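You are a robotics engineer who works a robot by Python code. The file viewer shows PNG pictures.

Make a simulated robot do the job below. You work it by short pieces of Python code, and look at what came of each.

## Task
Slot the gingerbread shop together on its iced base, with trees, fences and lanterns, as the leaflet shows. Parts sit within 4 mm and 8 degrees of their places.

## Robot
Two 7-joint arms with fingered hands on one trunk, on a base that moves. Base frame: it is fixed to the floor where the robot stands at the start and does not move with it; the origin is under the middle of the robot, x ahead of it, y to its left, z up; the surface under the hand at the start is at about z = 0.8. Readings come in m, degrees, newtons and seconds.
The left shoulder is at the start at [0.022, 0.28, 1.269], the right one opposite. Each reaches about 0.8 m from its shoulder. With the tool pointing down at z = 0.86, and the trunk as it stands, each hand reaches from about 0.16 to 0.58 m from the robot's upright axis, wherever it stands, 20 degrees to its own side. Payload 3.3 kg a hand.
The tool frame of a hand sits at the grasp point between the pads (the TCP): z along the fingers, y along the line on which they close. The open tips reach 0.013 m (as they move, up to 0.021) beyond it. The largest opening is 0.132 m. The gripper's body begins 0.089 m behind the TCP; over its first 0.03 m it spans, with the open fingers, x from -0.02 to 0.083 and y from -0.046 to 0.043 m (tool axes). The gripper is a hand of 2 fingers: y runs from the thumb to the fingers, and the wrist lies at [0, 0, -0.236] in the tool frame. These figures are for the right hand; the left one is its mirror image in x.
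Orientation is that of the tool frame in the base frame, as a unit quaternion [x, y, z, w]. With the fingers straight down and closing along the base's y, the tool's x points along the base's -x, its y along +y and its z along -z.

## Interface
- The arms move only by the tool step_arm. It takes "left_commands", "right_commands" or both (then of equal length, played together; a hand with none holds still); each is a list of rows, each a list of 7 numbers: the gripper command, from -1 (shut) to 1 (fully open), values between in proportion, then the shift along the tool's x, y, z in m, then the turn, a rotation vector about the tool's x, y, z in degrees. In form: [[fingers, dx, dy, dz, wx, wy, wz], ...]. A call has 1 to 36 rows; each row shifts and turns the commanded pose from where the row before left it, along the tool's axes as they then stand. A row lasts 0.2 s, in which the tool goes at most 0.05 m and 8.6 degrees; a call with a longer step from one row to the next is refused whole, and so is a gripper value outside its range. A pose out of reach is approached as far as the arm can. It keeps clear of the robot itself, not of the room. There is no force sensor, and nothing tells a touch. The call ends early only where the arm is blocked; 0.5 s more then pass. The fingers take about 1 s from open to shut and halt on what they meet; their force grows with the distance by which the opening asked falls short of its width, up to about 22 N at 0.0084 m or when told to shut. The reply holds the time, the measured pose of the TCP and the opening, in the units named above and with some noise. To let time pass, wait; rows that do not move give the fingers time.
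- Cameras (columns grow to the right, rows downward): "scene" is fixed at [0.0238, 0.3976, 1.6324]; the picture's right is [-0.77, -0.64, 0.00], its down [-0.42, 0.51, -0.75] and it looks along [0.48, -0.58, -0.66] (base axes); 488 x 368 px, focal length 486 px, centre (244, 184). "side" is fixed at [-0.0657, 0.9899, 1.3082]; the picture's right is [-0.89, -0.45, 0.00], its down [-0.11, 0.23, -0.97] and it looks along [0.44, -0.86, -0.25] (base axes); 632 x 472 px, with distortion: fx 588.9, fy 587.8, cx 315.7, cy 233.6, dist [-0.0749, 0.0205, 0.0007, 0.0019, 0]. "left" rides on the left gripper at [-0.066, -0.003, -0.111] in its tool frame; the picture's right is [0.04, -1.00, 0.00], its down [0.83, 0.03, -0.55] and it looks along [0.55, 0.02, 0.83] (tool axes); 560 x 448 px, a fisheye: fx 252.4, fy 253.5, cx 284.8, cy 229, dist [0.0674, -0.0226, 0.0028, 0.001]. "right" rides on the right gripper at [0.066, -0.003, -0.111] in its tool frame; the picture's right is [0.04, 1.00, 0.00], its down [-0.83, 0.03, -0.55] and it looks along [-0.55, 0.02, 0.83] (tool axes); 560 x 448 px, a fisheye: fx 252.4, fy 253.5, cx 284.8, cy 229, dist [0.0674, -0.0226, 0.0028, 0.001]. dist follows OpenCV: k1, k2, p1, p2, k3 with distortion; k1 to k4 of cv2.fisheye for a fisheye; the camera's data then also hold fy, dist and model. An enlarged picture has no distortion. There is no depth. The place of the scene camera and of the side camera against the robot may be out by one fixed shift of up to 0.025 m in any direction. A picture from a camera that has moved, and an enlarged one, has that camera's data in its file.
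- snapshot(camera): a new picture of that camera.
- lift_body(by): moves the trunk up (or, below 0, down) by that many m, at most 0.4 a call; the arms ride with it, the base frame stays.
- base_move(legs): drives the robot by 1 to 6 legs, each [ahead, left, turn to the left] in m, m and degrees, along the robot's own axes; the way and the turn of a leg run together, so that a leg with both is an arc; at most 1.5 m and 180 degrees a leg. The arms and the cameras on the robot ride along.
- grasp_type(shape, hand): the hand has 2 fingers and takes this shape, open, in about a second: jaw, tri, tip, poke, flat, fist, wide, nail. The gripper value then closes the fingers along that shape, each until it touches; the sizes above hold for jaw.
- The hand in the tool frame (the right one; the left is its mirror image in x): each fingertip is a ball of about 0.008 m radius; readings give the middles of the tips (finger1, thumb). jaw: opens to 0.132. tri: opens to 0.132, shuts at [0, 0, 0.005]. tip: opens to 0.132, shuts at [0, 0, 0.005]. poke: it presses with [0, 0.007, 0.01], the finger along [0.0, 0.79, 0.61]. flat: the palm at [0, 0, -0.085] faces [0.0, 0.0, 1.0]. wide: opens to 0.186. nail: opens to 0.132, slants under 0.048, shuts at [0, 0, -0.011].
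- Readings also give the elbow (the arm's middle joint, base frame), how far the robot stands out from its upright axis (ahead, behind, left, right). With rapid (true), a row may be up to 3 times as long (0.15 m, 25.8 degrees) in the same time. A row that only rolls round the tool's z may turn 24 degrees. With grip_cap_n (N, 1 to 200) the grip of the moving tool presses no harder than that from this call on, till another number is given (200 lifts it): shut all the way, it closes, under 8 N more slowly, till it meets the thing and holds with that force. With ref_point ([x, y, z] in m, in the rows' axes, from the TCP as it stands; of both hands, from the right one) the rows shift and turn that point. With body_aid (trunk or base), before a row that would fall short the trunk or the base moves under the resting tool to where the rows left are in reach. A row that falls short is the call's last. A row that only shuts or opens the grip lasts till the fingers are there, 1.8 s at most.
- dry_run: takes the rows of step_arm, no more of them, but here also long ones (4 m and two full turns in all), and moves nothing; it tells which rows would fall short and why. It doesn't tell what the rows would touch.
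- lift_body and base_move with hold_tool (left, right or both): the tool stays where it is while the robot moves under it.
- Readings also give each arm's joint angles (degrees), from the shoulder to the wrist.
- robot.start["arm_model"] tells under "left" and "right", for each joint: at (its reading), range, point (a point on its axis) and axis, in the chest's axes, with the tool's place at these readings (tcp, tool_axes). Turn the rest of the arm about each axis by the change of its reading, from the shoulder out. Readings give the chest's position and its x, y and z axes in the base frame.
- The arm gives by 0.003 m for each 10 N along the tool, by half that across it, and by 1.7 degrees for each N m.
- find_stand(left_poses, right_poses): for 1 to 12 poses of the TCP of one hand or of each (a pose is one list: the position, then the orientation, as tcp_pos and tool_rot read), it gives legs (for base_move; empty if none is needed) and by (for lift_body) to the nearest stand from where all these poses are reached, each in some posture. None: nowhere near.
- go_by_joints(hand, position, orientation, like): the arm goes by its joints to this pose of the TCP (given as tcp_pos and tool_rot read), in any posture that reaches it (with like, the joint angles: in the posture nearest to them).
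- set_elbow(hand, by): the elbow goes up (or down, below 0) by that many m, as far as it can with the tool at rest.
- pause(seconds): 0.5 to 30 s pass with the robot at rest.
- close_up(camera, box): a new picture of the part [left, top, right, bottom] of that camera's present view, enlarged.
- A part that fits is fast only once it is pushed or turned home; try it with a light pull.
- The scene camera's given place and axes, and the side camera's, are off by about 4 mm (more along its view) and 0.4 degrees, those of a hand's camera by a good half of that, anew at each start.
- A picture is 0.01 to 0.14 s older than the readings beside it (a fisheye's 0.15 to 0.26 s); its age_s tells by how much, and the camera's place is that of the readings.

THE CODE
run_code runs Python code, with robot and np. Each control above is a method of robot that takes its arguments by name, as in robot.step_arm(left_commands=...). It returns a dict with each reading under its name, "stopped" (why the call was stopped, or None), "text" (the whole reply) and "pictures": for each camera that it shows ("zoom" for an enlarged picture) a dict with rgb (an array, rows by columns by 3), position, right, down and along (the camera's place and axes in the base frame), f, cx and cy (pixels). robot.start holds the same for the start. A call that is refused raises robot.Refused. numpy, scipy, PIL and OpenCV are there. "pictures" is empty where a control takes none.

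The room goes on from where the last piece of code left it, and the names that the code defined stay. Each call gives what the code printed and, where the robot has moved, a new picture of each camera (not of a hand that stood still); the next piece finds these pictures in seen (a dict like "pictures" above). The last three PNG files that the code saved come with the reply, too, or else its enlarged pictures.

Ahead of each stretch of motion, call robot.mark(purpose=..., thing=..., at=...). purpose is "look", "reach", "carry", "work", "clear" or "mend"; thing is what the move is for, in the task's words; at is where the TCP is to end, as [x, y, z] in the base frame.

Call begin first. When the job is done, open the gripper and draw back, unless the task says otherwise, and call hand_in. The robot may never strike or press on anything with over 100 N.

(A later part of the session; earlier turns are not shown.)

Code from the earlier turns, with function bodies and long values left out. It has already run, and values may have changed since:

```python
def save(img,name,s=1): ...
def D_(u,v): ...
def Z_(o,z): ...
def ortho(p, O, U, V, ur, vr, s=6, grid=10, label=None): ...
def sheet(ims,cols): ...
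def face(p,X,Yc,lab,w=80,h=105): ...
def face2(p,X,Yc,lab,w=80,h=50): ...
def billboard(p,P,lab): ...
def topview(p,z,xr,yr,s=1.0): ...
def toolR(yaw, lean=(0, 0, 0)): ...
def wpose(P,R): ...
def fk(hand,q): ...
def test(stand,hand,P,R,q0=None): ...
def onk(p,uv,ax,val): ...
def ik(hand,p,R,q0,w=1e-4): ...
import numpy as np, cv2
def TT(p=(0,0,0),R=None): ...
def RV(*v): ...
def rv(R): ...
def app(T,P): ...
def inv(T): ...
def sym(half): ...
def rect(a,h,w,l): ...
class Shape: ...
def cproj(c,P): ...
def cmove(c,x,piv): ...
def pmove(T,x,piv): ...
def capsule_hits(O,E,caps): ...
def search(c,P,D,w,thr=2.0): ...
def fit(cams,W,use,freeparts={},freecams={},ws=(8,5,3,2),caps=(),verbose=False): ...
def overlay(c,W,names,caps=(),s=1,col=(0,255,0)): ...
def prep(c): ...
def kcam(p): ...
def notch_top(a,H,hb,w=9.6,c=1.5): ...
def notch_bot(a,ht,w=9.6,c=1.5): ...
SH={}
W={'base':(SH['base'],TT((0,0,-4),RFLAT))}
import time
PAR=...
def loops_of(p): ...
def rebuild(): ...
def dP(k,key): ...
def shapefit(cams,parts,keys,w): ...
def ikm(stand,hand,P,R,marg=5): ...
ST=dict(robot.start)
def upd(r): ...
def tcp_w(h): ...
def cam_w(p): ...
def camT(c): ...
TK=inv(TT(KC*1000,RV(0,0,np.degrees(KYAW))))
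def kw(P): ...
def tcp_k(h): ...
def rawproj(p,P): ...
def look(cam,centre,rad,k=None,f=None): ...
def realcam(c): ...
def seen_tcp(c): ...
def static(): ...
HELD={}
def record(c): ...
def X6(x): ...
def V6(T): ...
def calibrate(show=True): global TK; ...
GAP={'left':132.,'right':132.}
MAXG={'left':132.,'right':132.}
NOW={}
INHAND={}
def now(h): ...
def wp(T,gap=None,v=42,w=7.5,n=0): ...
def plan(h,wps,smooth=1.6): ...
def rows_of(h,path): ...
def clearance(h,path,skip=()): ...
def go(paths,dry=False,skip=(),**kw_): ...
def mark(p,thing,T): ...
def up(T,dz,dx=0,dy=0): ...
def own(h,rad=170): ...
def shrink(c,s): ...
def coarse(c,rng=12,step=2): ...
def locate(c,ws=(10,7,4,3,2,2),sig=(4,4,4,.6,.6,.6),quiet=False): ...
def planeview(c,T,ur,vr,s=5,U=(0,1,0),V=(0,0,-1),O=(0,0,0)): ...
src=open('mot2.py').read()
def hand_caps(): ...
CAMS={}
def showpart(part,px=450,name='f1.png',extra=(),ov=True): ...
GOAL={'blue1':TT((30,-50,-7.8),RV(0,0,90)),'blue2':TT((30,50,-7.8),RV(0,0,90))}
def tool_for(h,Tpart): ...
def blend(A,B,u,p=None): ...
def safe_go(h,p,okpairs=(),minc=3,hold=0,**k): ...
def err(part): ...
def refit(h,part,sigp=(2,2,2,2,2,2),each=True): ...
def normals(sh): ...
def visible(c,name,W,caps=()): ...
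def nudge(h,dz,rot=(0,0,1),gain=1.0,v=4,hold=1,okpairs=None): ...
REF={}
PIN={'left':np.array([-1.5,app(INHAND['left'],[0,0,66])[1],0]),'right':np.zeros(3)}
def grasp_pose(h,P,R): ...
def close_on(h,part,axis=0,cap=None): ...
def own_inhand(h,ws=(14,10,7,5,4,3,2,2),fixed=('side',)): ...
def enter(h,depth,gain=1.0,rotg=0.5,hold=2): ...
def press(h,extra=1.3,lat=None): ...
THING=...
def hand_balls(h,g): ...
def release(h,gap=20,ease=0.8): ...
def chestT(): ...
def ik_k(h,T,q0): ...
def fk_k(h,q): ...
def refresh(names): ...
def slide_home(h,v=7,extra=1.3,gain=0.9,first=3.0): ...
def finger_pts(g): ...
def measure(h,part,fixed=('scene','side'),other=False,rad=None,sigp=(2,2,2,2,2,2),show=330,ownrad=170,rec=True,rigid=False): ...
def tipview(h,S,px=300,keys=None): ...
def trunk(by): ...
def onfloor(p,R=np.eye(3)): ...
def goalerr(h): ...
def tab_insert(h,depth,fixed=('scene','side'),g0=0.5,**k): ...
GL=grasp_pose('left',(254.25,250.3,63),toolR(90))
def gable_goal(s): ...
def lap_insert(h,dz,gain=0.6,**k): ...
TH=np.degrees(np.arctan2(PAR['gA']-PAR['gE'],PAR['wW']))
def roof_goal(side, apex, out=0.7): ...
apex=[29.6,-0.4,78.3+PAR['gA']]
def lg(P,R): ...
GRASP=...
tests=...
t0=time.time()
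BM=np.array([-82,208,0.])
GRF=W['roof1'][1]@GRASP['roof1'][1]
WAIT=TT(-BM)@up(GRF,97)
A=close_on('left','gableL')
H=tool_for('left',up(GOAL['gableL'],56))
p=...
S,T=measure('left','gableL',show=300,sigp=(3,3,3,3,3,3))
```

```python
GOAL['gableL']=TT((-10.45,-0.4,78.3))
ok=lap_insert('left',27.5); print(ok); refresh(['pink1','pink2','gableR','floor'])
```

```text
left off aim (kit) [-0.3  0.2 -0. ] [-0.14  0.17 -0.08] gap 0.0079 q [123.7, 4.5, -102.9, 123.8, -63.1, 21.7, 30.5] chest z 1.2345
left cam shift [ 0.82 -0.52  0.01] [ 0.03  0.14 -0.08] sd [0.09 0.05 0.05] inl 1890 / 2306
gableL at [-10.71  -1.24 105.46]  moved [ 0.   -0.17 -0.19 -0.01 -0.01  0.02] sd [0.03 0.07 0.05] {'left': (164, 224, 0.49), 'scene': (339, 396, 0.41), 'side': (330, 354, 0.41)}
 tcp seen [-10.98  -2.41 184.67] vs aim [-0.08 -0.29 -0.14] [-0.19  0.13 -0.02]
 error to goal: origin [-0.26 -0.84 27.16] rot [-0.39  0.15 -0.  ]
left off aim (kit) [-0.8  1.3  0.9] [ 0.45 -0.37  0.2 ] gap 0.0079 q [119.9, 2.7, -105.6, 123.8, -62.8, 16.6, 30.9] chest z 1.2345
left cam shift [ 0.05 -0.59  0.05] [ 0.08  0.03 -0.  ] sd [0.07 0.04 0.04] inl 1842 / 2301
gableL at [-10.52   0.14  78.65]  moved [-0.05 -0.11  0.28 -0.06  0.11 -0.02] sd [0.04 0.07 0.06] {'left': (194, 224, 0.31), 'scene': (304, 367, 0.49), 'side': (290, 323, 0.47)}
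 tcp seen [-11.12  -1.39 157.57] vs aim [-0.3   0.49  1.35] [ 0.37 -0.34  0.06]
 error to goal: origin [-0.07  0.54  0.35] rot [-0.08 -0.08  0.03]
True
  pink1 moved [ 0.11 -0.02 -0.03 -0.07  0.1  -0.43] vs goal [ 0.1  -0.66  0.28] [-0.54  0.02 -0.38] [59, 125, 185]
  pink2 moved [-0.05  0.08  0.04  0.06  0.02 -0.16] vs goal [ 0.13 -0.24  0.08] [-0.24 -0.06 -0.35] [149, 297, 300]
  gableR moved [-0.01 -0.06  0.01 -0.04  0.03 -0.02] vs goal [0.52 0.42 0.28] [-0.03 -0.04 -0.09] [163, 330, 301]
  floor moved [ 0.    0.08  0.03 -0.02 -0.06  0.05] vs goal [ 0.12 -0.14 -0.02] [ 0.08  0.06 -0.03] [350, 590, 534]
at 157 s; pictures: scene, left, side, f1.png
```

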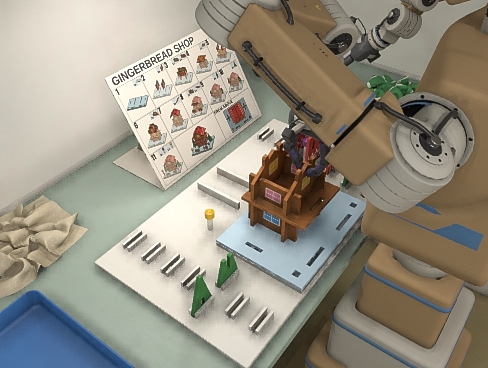

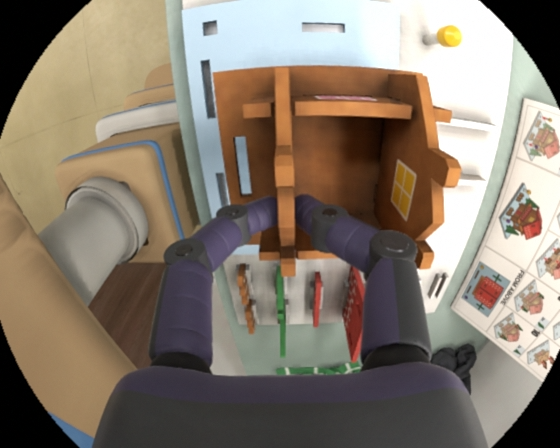

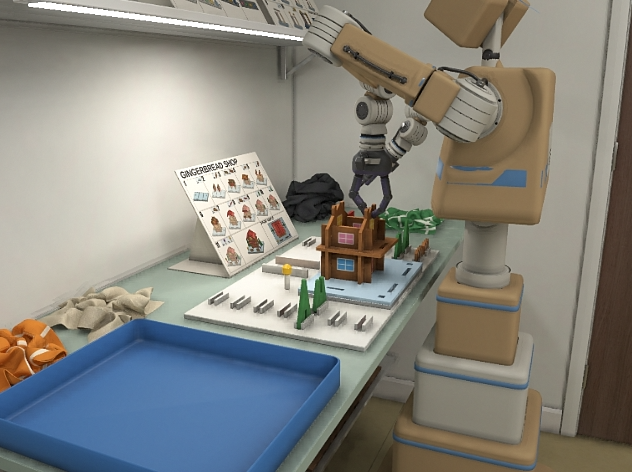

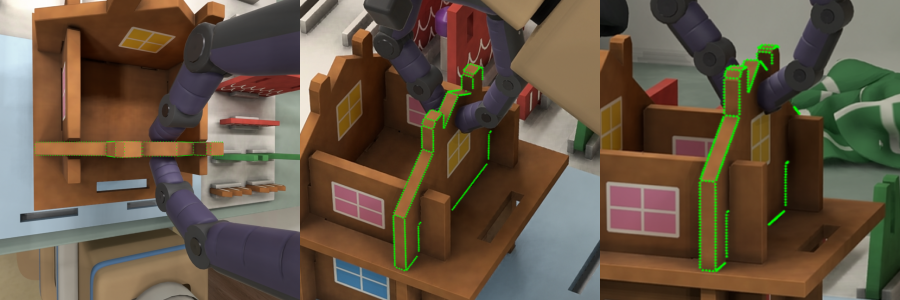

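```python
A=release('left',gap=20)
PL=TT(-BM)@TT((100,265,205),toolR(90,(-20,0,0)))
p=plan('left',[wp(up(A,42),v=20),wp(blend(A,PL,0.5,(80,45,215)),gap=50),wp(PL,gap=100)])
mark('clear',THING['gableL'],PL)
r=safe_go('left',p,minc=2)
x,y,hd=ST['robot x, y, heading']; print(x,y,hd)
ax=np.array(ST['chest axes'][0]); hk=np.degrees(np.arctan2(*(TK[:3,:3]@ax)[[1,0]])); print('heading in kit',hk)
leg=RV(0,0,-hk)@BM/1000
mark('reach',THING['roof1'],up(GRF,97))
r=upd(robot.base_move(legs=[[float(leg[0]),float(leg[1]),0.0]]))
r=upd(robot.grasp_type(shape='wide',hand='right')); MAXG['right']=186.; GAP['right']=186.
STAND=2; NOW.clear()
print(app(TK,np.array([*ST['robot x, y, heading'][:2],0])*1000),ST['robot x, y, heading'],ST['chest position'])
c,S=own('right'); NOW['right']=S
c2=look('left',[30,0,100],200); locate(c2); record(c2); calibrate(); NOW['left']=seen_tcp(c2)
print(np.round(S[:3,3]-up(GRF,97)[:3,3],1))
save(overlay(c2,W,static(),hand_caps()),'f1.png',0.45)
```

```text
left off aim (kit) [ 0.1 -0.1 -1.2] [0.08 0.13 0.15] gap 0.0206 q [119.9, 2.8, -105.6, 124.0, -62.8, 16.6, 30.9] chest z 1.2345
9 rows; near {('hand', 'gableL'): (5.2, 0)}
left off aim (kit) [ 0.9  0.7 -0.2] [-0.16  0.32  0.2 ] gap 0.0966 q [116.6, 23.8, -115.4, 86.2, -56.5, 33.0, -19.9] chest z 1.2332
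0.1666 -0.3586 4.1
heading in kit 0.1338299380732116
[-347.2474  126.6206 -826.1456] [0.0712, -0.1539, 3.5] [0.0781, -0.1551, 1.2336]
right cam shift [-3.26  1.77 -0.39] [-0.13 -0.06 -0.02] sd [0.12 0.12 0.07] inl 1637 / 1768
EH [-1.12 -0.07 -3.13 -0.1   0.06 -0.18] [ 1.09  0.1   4.6   0.09  0.02 -0.04] TK [-2.78 -1.58 -0.73  0.02 -0.05  0.03] last res [-0.28  0.26 -0.19  0.04  0.08 -0.03]
seen tcp [  82.48 -251.09  131.39] vs aim [-0.3  -1.09 -0.87] [-0.07 -0.07 -0.07]
left cam shift [ 3.06 -1.36  0.09] [0.   0.03 0.01] sd [0.08 0.08 0.11] inl 1982 / 2536
EH [-1.13  0.18 -3.39 -0.11  0.08 -0.2 ] [ 0.86  0.48  4.35  0.09  0.03 -0.07] TK [-1.42 -2.2  -1.03  0.02 -0.04 -0.09] last res [ 0.89  0.31  0.4   0.    0.08 -0.06]
[-0.3 -0.9 -0.3]
at 163 s; pictures: scene, right, left, side, f1.png
```

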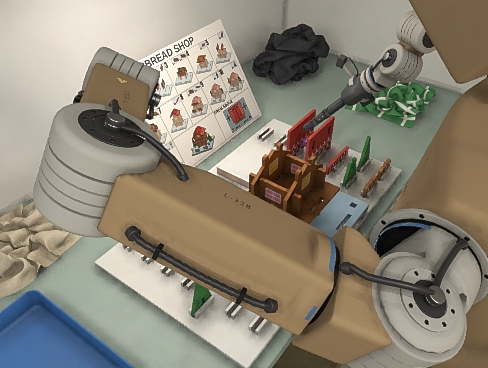

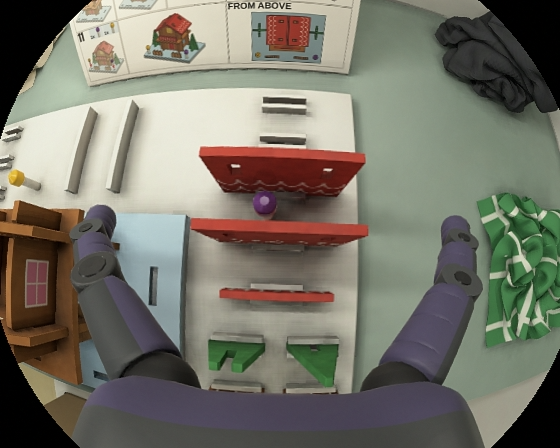

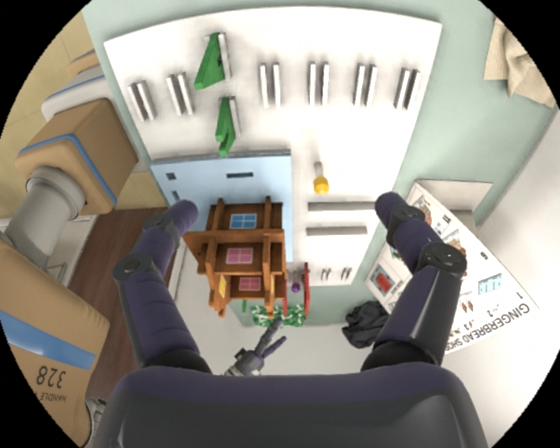

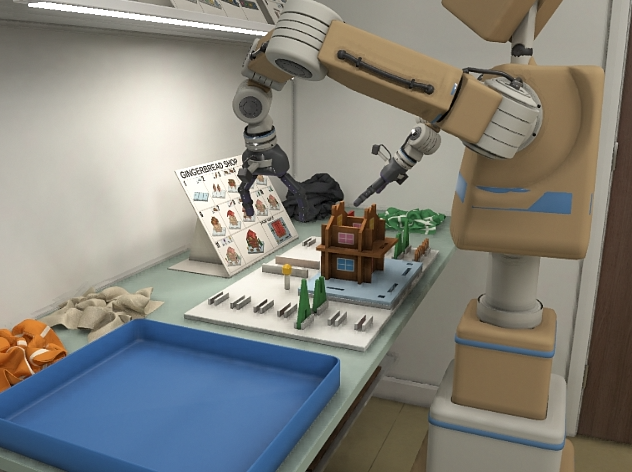

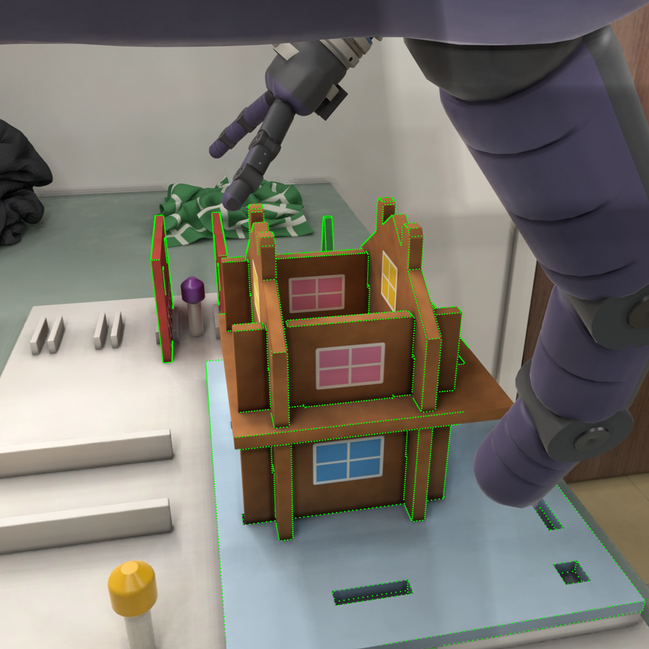

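```python
exec(src[src.index('def calibrate'):src.index("GAP={")].replace('[20,20,.3,.03,.03,1]','([1.0,1.0,.3,.03,.03,.1] if s==1 else [6,6,.3,.03,.03,.6])'))
calibrate()
NOW['right']=seen_tcp(c); NOW['left']=seen_tcp(c2); CAMS.clear(); CAMS['left']=c2; CAMS['right']=c
refresh(['gableL','gableR','roof1','roof2'])
GRF=W['roof1'][1]@GRASP['roof1'][1]@TT(-PIN['right']*[1,0.5,0])
p=plan('right',[wp(up(GRF,50),gap=146,v=22),wp(GRF,gap=144,v=16)])
r=safe_go('right',p,hold=2)
c,S=own('right'); NOW['right']=S; CAMS.clear(); CAMS['right']=c; CAMS['scene']=look('scene',S[:3,3],100); CAMS['side']=look('side',S[:3,3],100)
print(ST['right_fingertips'],[np.round(app(inv(W['roof1'][1])@S,np.array(t)*1000),1) for t in ST['right_fingertips']])
save(tipview('right',S,250,['right','scene']),'f1.png')
```

```text
EH [-1.11  0.01 -3.16 -0.11  0.08 -0.2 ] [ 0.9   0.25  4.54  0.09  0.03 -0.07] TK [-1.58 -1.95 -0.78  0.03 -0.04 -0.14] last res [ 0.72  0.35  0.46 -0.    0.12 -0.1 ]
  gableL moved [ 0.1   0.63 -0.02  0.19  0.21 -0.31] vs goal [-0.15  1.32  0.33] [ 0.11  0.13 -0.28] [275]
  gableR moved [ 0.01  0.41  0.48 -0.27  0.18 -0.13] vs goal [0.39 0.61 0.77] [-0.3   0.14 -0.22] [207]
  roof1 moved [ 0.02 -0.02 -0.01 -0.08  0.01  0.05] vs goal [  56.55 -336.61 -136.4 ] [-45.46 -45.29  81.52] [167, 442]
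  roof2 moved [ 0.09 -0.01 -0.06  0.02 -0.1   0.04] vs goal [ 112.63 -163.13 -136.42] [ 45.37 -45.35 -81.4 ] [272, 463]
9 rows; near {('hand', 'roof1'): (5.9, 8)}
right off aim (kit) [0.5 0.5 0.3] [0.07 0.02 0.11] gap 0.1417 q [89.8, 69.2, -128.9, 120.9, -13.0, -44.5, -158.0] chest z 1.2272
right cam shift [ 0.88  0.24 -0.12] [-0.18 -0.04  0.07] sd [0.05 0.1  0.03] inl 1069 / 1191
EH [-1.14  0.01 -3.12 -0.1   0.08 -0.2 ] [ 0.84  0.21  4.58  0.09  0.05 -0.07] TK [-1.2  -1.96 -0.76  0.02 -0.04 -0.1 ] last res [-0.12 -0.3   0.17  0.02  0.14 -0.05]
seen tcp [  81.73 -250.62   33.61] vs aim [-0.3  -0.12 -0.41] [-0.   -0.03  0.14]
[[0.0001, 0.0791, 0.0016], [0.0001, -0.0803, 0.001]] [array([ -3. , -79.5,  50.1]), array([-3.8, 79.9, 50.6])]
at 166 s; pictures: scene, right, side, f1.png
```

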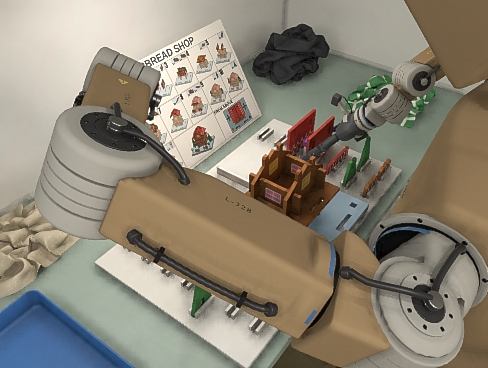

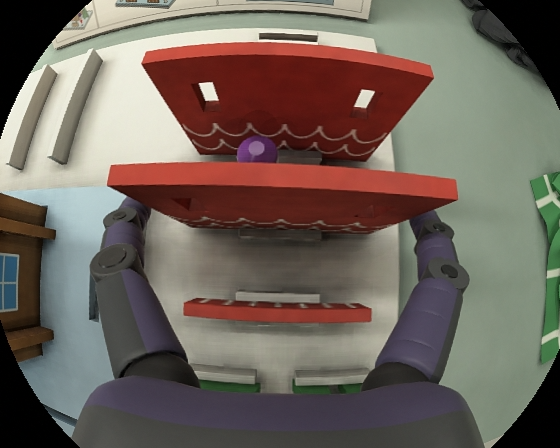

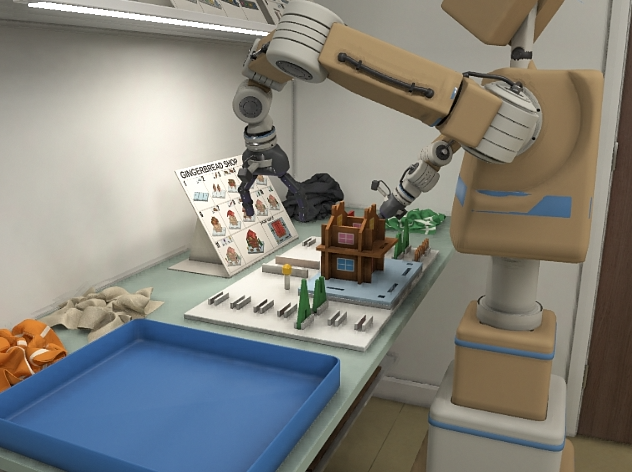

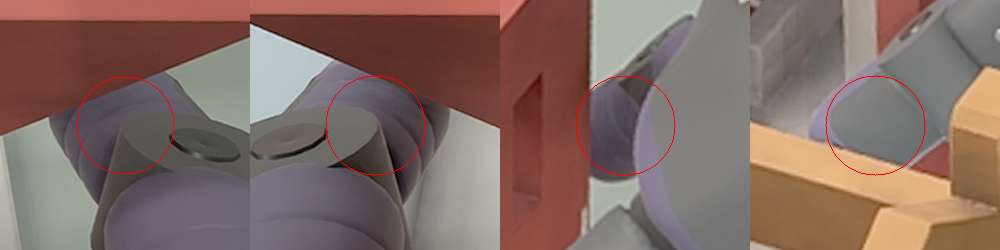

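```python
A=now('right')
r=go({'right':[(A,136),(A,0)]}); print(ST['right_fingertips'])
HELD['right']='roof1'; INHAND['right']=inv(A)@W['roof1'][1]
mark('carry',THING['roof1'],tool_for('right',GOAL['roof1']))
r=safe_go('right',plan('right',[wp(up(A,18),v=9),wp(up(A,72),v=24)]),hold=2)
S,T=measure('right','roof1',show=400,sigp=(3,3,3,2,5,2),ownrad=170); print(np.round(rv(T[:3,:3]),2),ST['right_fingertips'])
```

```text
right off aim (kit) [1.3 0.9 1.2] [ 0.11 -0.07 -0.1 ] gap 0.1272 q [89.8, 69.2, -128.9, 121.0, -13.0, -44.5, -158.0] chest z 1.2272
[[-0.0001, 0.0689, 0.0067], [-0.0002, -0.07, 0.0059]]
8 rows; near {('part', 'h_roof1'): (-5.5, 1), ('part', 'board'): (1.2, 0)}
right off aim (kit) [2.1 1.6 0.5] [ 0.11 -0.07 -0.1 ] gap 0.1272 q [100.5, 73.6, -119.1, 129.1, -40.0, -41.4, -142.1] chest z 1.2289
right cam shift [-0.71  0.26 -0.44] [ 0.1  -0.01  0.13] sd [0.17 0.1  0.06] inl 866 / 1084
roof1 at [  86.27 -249.32   53.68]  moved [ 0.57  0.28 -0.34 -0.05  1.34 -0.6 ] sd [0.05 0.07 0.08] {'right': (226, 456, 1.0), 'scene': (417, 440, 0.34), 'side': (243, 244, 0.16)}
 tcp seen [  82.32 -249.98  105.24] vs aim [ 0.59  0.64 -0.37] [ 0.1  -0.13  0.05]
[-0.07  1.17 -0.54] [[-0.0003, 0.0681, 0.0059], [-0.0001, -0.0705, 0.0062]]
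at 170 s; pictures: scene, right, side, f1.png
```

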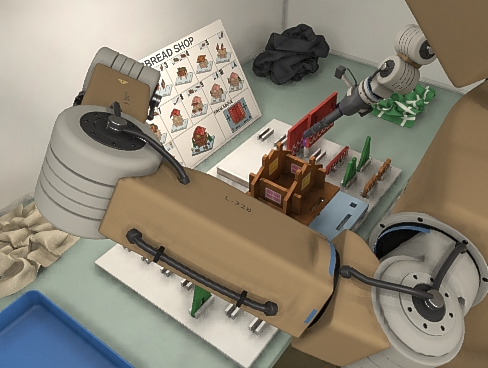

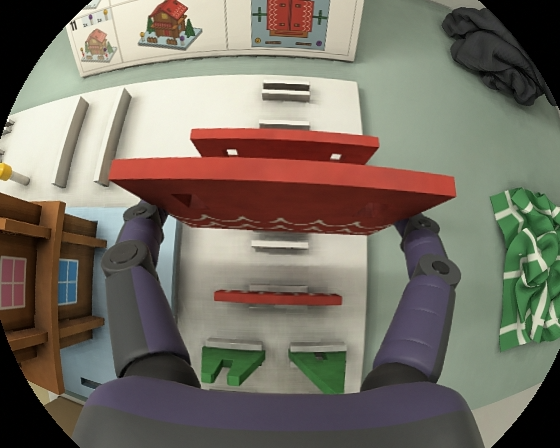

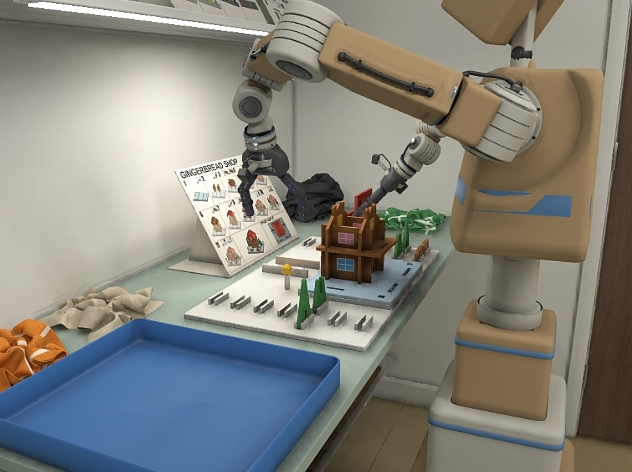

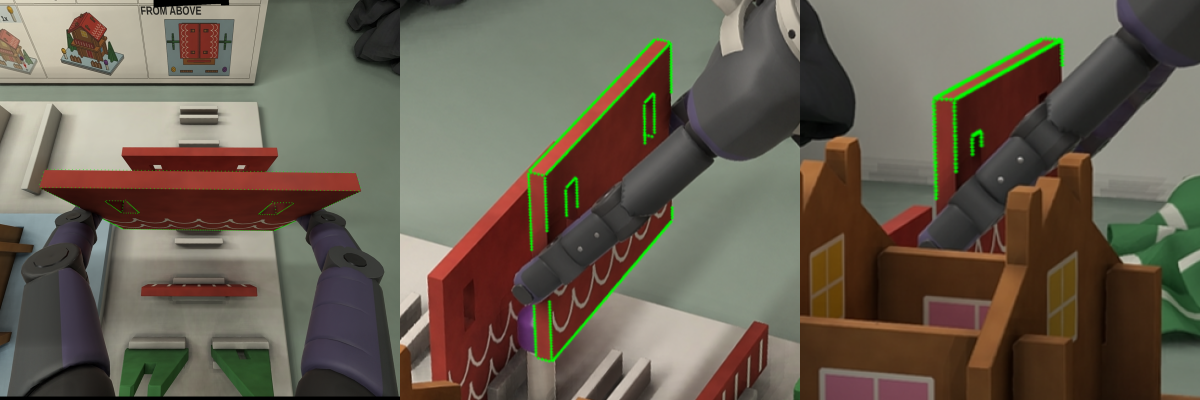

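```python
W['gableL']=(SH['gable'],TT((-10.55,0.2,78.5))); W['gableR']=(SH['gable'],TT((69.9,-0.1,78.5)))
GOAL['roof1']=roof_goal(1,[29.7,0,78.4+PAR['gA']])
H=tool_for('right',up(GOAL['roof1'],30))
p=plan('right',[wp(blend(S,H,0.25,(85,-215,175)),w=6),wp(blend(S,H,0.65,(60,-90,235)),w=6),wp(blend(S,H,0.95,(33,25,222)),w=6),wp(up(H,16),w=6),wp(H,v=10)])
r=safe_go('right',p,hold=2)
S,T=measure('right','roof1',show=400,sigp=(3,3,3,4,3,3),other=True); refresh(['gableL','gableR'])
```

```text
23 rows; near {('part', 'gableL'): (9.2, 20), ('part', 'gableR'): (9.5, 22)}
right off aim (kit) [2.  1.4 0.6] [-0.24  0.16 -0.11] gap 0.1249 q [113.9, 17.9, -104.6, 102.9, -62.6, 19.7, -1.0] chest z 1.2272
right cam shift [-1.01 -0.1   1.51] [0.01 0.03 0.  ] sd [0.05 0.05 0.04] inl 804 / 1232
left cam shift [-1.08 -0.02 -1.52] [ 0.01 -0.01  0.2 ] sd [0.12 0.14 0.18] inl 1017 / 1280
roof1 at [ 32.37  87.12 149.42]  moved [ 0.75 -0.08 -0.3  -0.06 -0.38 -0.18] sd [0.03 0.04 0.03] {'right': (311, 457, 0.66), 'scene': (433, 442, 0.26), 'side': (441, 447, 0.19), 'left': (271, 280, 0.34)}
 tcp seen [ 30.57  46.29 181.35] vs aim [1.63 0.69 1.11] [-0.3   0.12 -0.06]
 error to goal: origin [ 2.67  0.41 30.54] rot [-0.36 -0.26 -0.25]
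  gableL moved [ 0.01  0.06 -0.16 -0.08 -0.1   0.04] vs goal [-0.02  0.6   0.04] [-0.08 -0.1   0.04] [136, 184, 167, 99]
  gableR moved [-0.02 -0.13 -0.22 -0.02 -0.02 -0.02] vs goal [0.46 0.3  0.08] [-0.02 -0.02 -0.15] [104, 75, 110, 74]
at 175 s; pictures: scene, right, side, f1.png
```

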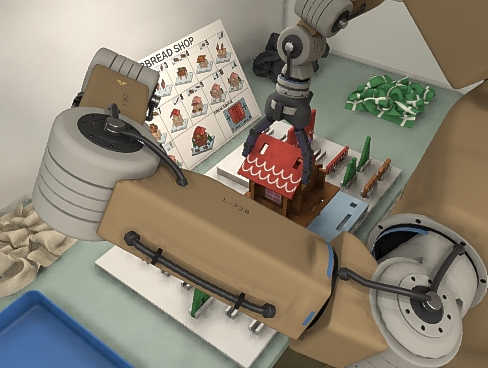

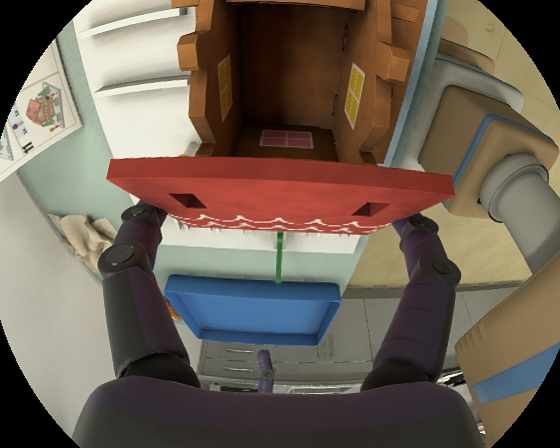

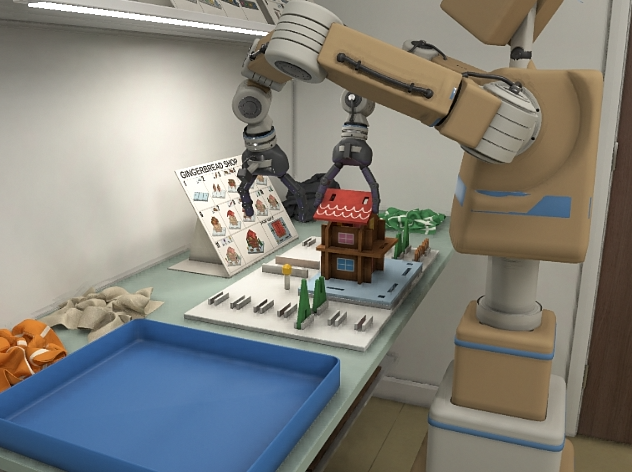

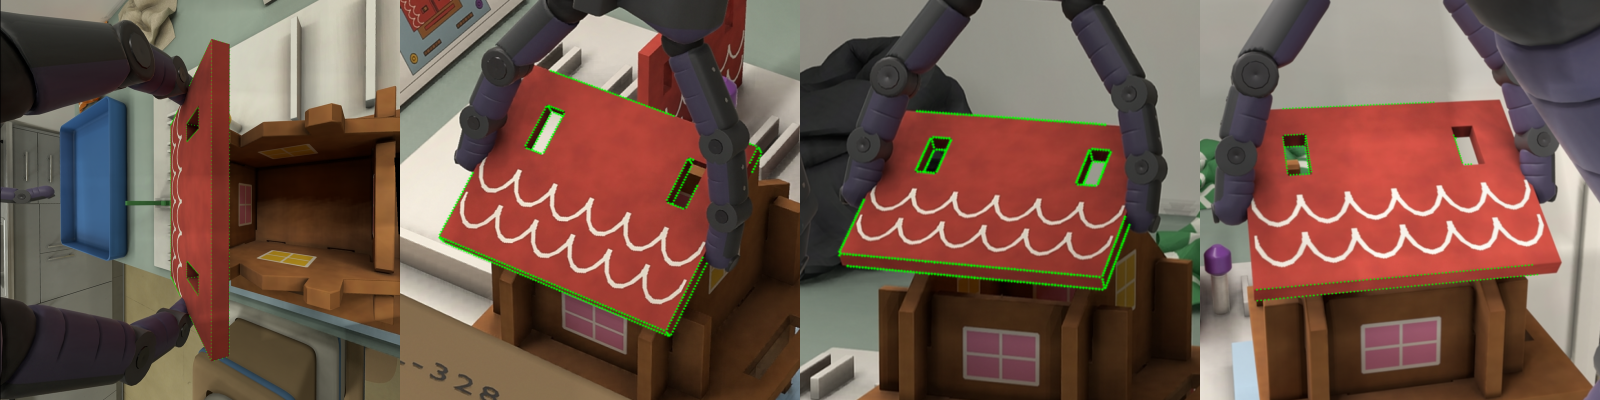

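```python
GOAL['roof1']=roof_goal(1,[29.65,0.05,78.3+PAR['gA']],out=0.3); REF['roof1']=REF['roof2']=np.array([0,0,69.6])
nudge('right',22.5,rot=(1,1,1),gain=0.75,v=4,hold=2)
S,T=measure('right','roof1',show=200,other=True); e=goalerr('right'); print(e)
if np.abs(e[:2]).max()<1.1:
    enter('right',e[2]-12,gain=0.7); S,T=measure('right','roof1',show=400,other=True); print(goalerr('right'))
```

```text
right off aim (kit) [ 0.3  1.8 -0.3] [ 0.2   0.25 -0.33] gap 0.1249 q [112.6, 18.4, -104.9, 103.2, -61.9, 18.8, -1.3] chest z 1.2272
right cam shift [ 0.43 -0.44 -0.01] [-0.02 -0.02  0.04] sd [0.05 0.04 0.04] inl 860 / 1241
left cam shift [-0.44 -0.25 -1.66] [0.03 0.02 0.18] sd [0.13 0.14 0.2 ] inl 1025 / 1238
roof1 at [ 31.04  86.43 140.66]  moved [ 0.11 -0.2   0.19 -0.01  0.01  0.  ] sd [0.03 0.04 0.03] {'right': (301, 460, 0.71), 'scene': (429, 442, 0.27), 'side': (437, 448, 0.17), 'left': (304, 327, 0.32)}
 tcp seen [ 29.4   45.58 172.14] vs aim [ 0.62 -0.02 -1.  ] [ 0.13  0.24 -0.17]
 error to goal: origin [ 1.39  0.01 21.68] rot [ 0.03  0.19 -0.23]
[ 1.2753 -0.0057 21.6487]
at 176 s; pictures: scene, right, side, f1.png
```

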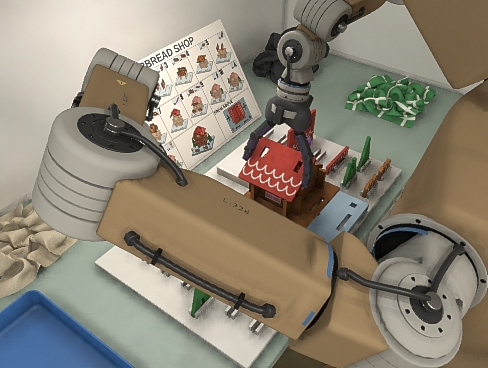

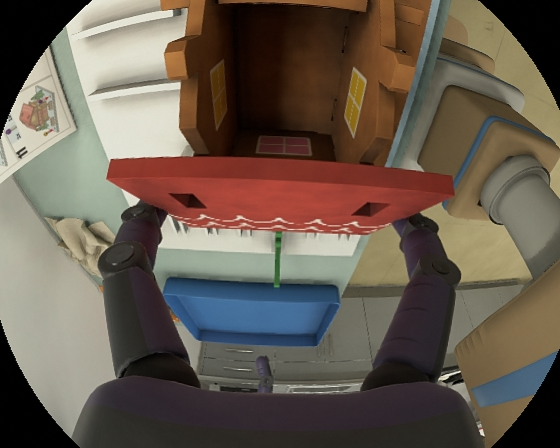

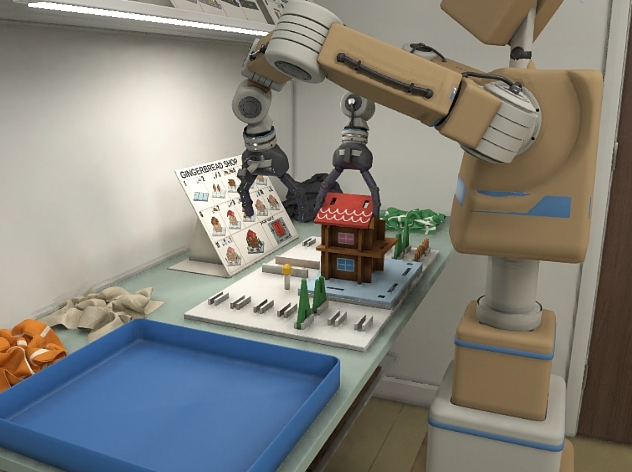

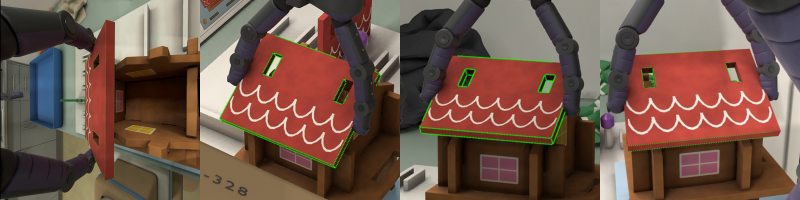

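```python
A=up(now('right'),0,-1.15,0)
r=go({'right':[(A,0),(up(A,-0.5),0),(up(A,-2),0),(up(A,-4),0),(up(A,-6),0),(up(A,-6),0),(up(A,-6),0)]})
S,T=measure('right','roof1',show=300,other=True); print(goalerr('right')); refresh(['gableL','gableR'])
```

```text
right off aim (kit) [-1.6  0.6 -0.2] [ 0.07 -0.15 -0.18] gap 0.1249 q [112.0, 18.5, -105.1, 103.9, -61.7, 17.7, -1.0] chest z 1.2272
right cam shift [ 0.77 -0.87  0.1 ] [0.02 0.08 0.06] sd [0.05 0.04 0.03] inl 798 / 1209
left cam shift [-0.64 -0.02 -1.67] [0.01 0.01 0.19] sd [0.13 0.13 0.19] inl 1065 / 1262
roof1 at [ 29.28  85.76 135.14]  moved [-0.11  0.12  0.04  0.03 -0.04  0.09] sd [0.03 0.04 0.03] {'right': (324, 455, 0.58), 'scene': (426, 432, 0.28), 'side': (441, 444, 0.21), 'left': (269, 320, 0.4)}
 tcp seen [ 27.72  44.82 166.59] vs aim [-0.53 -0.77  0.45] [-0.06 -0.08 -0.04]
 error to goal: origin [-0.37 -0.65 16.15] rot [ 0.    0.06 -0.18]
[-0.5176 -0.655  16.1538]
  gableL moved [ 0.   -0.17 -0.01  0.11 -0.01 -0.  ] vs goal [-0.    0.52  0.03] [ 0.03 -0.11  0.04] [111, 162, 142, 81]
  gableR moved [0.02 0.02 0.15 0.03 0.   0.02] vs goal [0.48 0.34 0.23] [ 0.01 -0.02 -0.13] [116, 96, 99, 75]
at 178 s; pictures: scene, right, side, f1.png
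```

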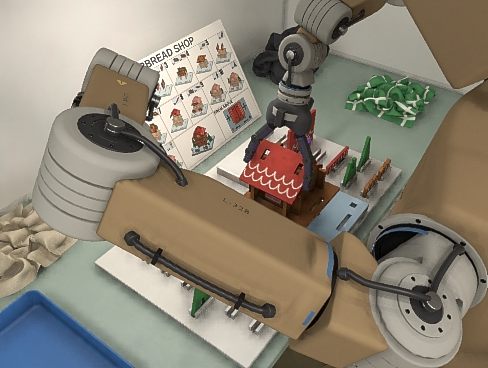

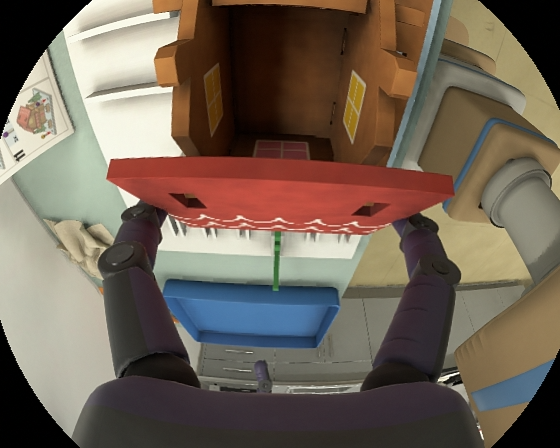

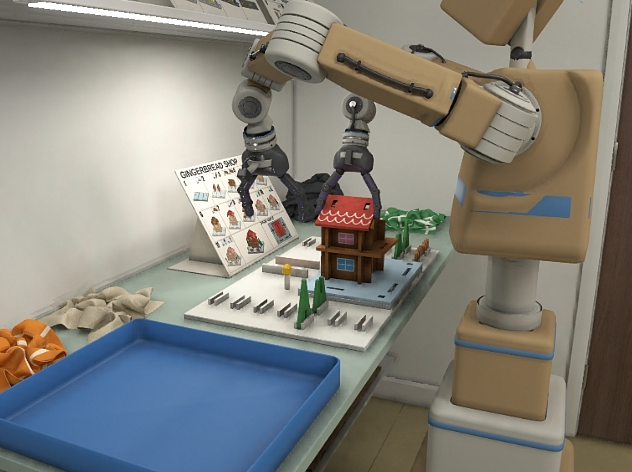

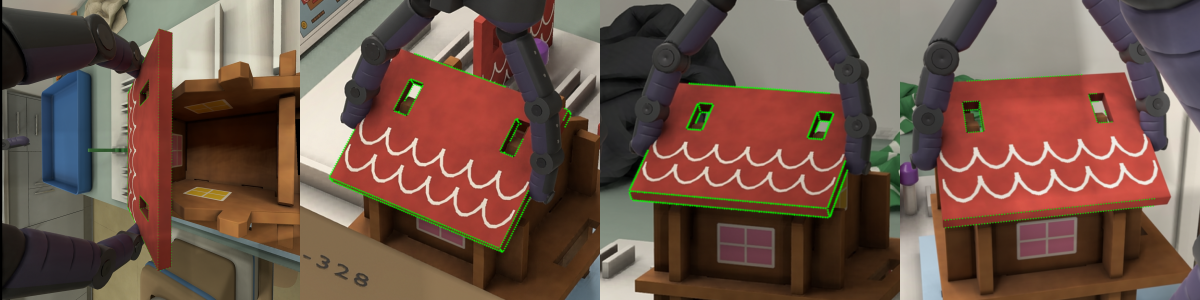

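```python
r=slide_home('right',v=3.5,first=2,extra=0.9,gain=0.9)
S,T=measure('right','roof1',show=400,other=True); print(goalerr('right')); refresh(['gableL','gableR'])
```

```text
right off aim (kit) [0.  1.3 0.7] [ 0.13 -0.08  0.03] gap 0.1248 q [109.8, 18.2, -106.1, 103.5, -60.6, 15.5, -1.8] chest z 1.2273
right cam shift [-0.91 -0.9   0.05] [ 0.18 -0.    0.04] sd [0.03 0.03 0.03] inl 654 / 1110
left cam shift [-0.97 -0.39 -1.57] [ 0.04 -0.04  0.16] sd [0.12 0.13 0.18] inl 1016 / 1268
roof1 at [ 30.21  87.16 118.58]  moved [ 0.34 -0.35  0.44 -0.22  0.06 -0.08] sd [0.03 0.05 0.03] {'right': (284, 394, 0.5), 'scene': (367, 377, 0.19), 'side': (379, 381, 0.21), 'left': (269, 290, 0.25)}
 tcp seen [ 28.25  46.56 149.62] vs aim [0.07 1.15 0.08] [ 0.18 -0.09  0.02]
 error to goal: origin [ 0.56  0.74 -0.41] rot [-0.04  0.04 -0.23]
[ 0.3491  0.7665 -0.3695]
  gableL moved [-0.01 -0.03  0.01  0.08  0.04  0.  ] vs goal [-0.04  0.55  0.04] [ 0.11 -0.07  0.04] [101, 170, 133, 85]
  gableR moved [-0.07  0.02 -0.04  0.07  0.15 -0.14] vs goal [0.3  0.42 0.2 ] [ 0.08  0.13 -0.26] [148, 180, 114, 67]
at 180 s; pictures: scene, right, side, f1.png
```

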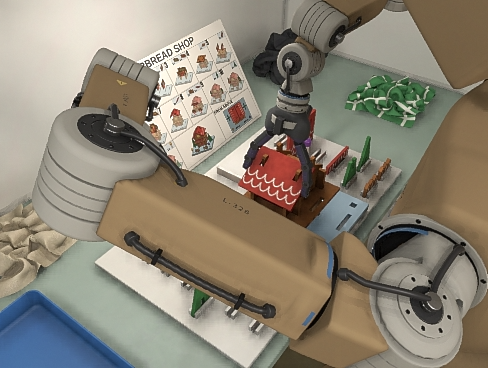

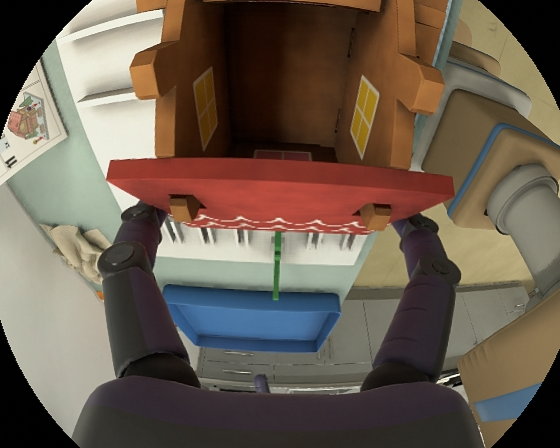

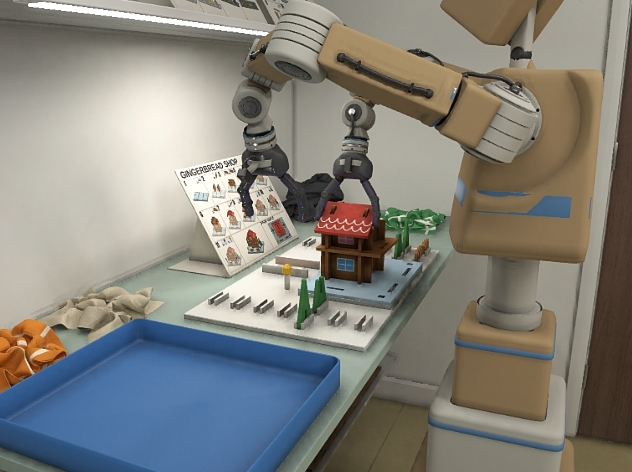

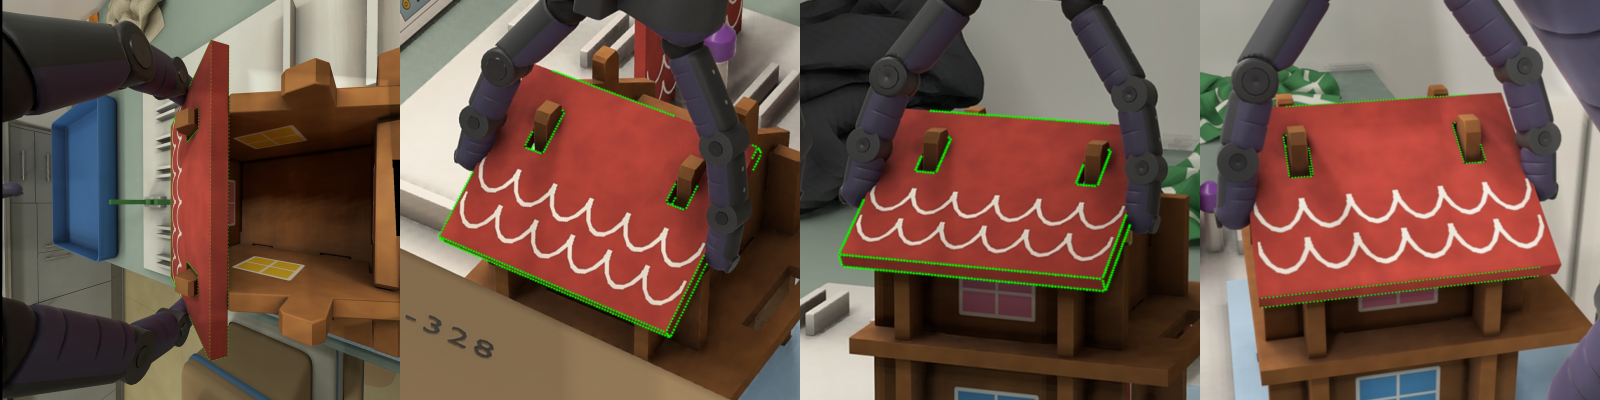

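```python
A=now('right'); HELD.pop('right'); mark('clear',THING['roof1'],up(A,45))
r=go({'right':[(up(A,0.5),130),(up(A,0.5),146)]}); NOW['right']=up(A,-0.3)
A=now('right')
GRF=W['roof2'][1]@GRASP['roof2'][1]@TT(-PIN['right']*[0,0.5,0])
p=plan('right',[wp(up(A,52),v=22),wp(blend(A,GRF,0.5,(95,-140,195))),wp(up(GRF,75)),wp(GRF,gap=144,v=16)])
mark('reach',THING['roof2'],GRF)
r=safe_go('right',p,hold=2)
c,S=own('right'); NOW['right']=S
print([np.round(app(inv(W['roof2'][1])@S,np.array(t)*1000),1) for t in ST['right_fingertips']])
save(overlay(c,W,static(),hand_caps()),'f1.png',0.3)
```

```text
right off aim (kit) [-0.2 -0.1 -0.3] [-0.13 -0.05 -0.16] gap 0.1448 q [109.9, 18.1, -106.0, 103.4, -60.7, 15.7, -1.7] chest z 1.2272
24 rows; near {('hand', 'roof1'): (7.2, 0), ('hand', 'gableL'): (11.7, 6), ('hand', 'roof2'): (5.7, 21)}
right off aim (kit) [1.1 0.9 1.7] [ 0.01 -0.07 -0.18] gap 0.1453 q [82.8, 64.1, -117.6, 110.6, -14.7, -40.7, 21.4] chest z 1.225
right cam shift [-1.83 -0.44 -0.8 ] [-0.18  0.15 -0.01] sd [0.09 0.15 0.19] inl 354 / 390
EH [-1.19  0.27 -3.36 -0.11  0.09 -0.21] [ 0.66  0.38  4.09  0.1   0.05 -0.11] TK [-1.85 -2.19 -1.07  0.04 -0.02 -0.09] last res [-0.26 -0.88 -1.12  0.12 -0.01 -0.15]
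seen tcp [ 138.68 -250.38   34.57] vs aim [ 0.02 -0.46  0.09] [-0.09  0.   -0.08]
[array([-2.2, 79.7, 50.6]), array([ -3.6, -80.2,  51.4])]
at 187 s; pictures: scene, right, side, f1.png
```

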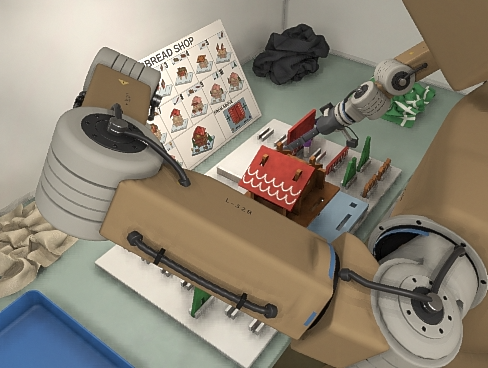

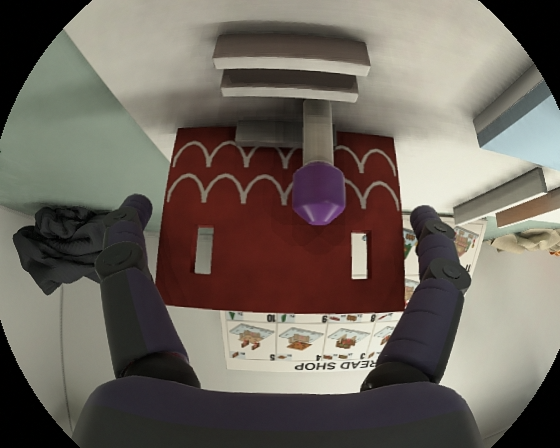

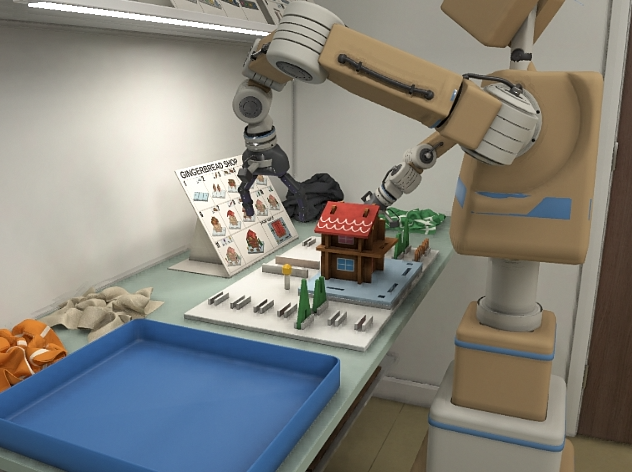

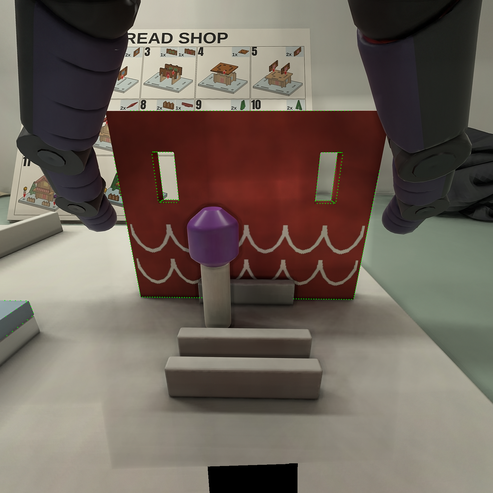

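```python
A=now('right')
r=go({'right':[(A,136),(A,0)]}); print(ST['right_fingertips'])
HELD['right']='roof2'; INHAND['right']=inv(A)@W['roof2'][1]
GOAL['roof2']=roof_goal(-1,[29.7,0.0,78.3+PAR['gA']],out=0.6)
mark('carry',THING['roof2'],tool_for('right',GOAL['roof2']))
H=tool_for('right',up(GOAL['roof2'],31)); S=A
p=plan('right',[wp(up(A,18),v=9),wp(up(A,78),v=26),wp(blend(S,H,0.45,(110,-205,180)),w=6),wp(blend(S,H,0.9,(42,-85,215)),w=6),wp(up(H,16),w=6),wp(H,v=10)])
r=safe_go('right',p,hold=2)
S,T=measure('right','roof2',show=400,sigp=(3,3,3,4,3,3),other=True,rigid=True); refresh(['roof1','gableL','gableR']); print(goalerr('right'))
```

```text
right off aim (kit) [0.7 1.2 1.6] [ 0.1  -0.05 -0.13] gap 0.1254 q [82.8, 64.1, -117.6, 110.6, -14.7, -40.7, 21.4] chest z 1.225
[[-0.001, 0.0679, 0.0059], [0.0003, -0.0701, 0.0054]]
27 rows; near {('part', 'h_roof2'): (-5.6, 1), ('part', 'board'): (1.3, 0), ('part', 'gableR'): (10.2, 26), ('part', 'gableL'): (10.4, 24)}
right off aim (kit) [-0.6  0.   0.8] [ 0.06 -0.1   0.05] gap 0.1236 q [124.5, 3.5, -119.9, 98.0, -73.3, 29.1, -3.6] chest z 1.2278
left cam shift [-1.6   1.66 -0.74] [0.01 0.01 0.09] sd [0.27 0.18 0.25] inl 575 / 671
roof2 at [ 31.21 -86.3  151.04] rigid moved [ 1.13 -0.22  1.02 -0.83 -0.09  0.07] sd [0.06 0.11 0.06] {'right': (296, 339, 0.45), 'scene': (380, 430, 0.3), 'side': (392, 413, 0.3), 'left': (112, 319, 1.14)}
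 tcp seen [ 30.17 -43.04 180.92] vs aim [0.31 1.06 0.59] [ 0.03 -0.05  0.14]
 error to goal: origin [ 1.51  0.32 32.21] rot [-0.75 -0.09  0.19]
  roof1 moved [ 0.03 -0.06  0.01  0.03 -0.03 -0.03] vs goal [ 0.63  0.69 -0.38] [-0.01  0.01 -0.26] [30, 399, 515, 305]
  gableL moved [-0.01  0.01  0.09 -0.01 -0.   -0.03] vs goal [-0.05  0.55  0.13] [ 0.09 -0.07  0.01] [22, 166, 134, 96]
  gableR moved [ 0.07 -0.06  0.03  0.02 -0.05  0.1 ] vs goal [0.41 0.38 0.23] [ 0.1   0.07 -0.17] [6, 171, 118, 65]
[ 1.2583  0.7895 31.4406]
at 194 s; pictures: scene, right, side, f1.png
```

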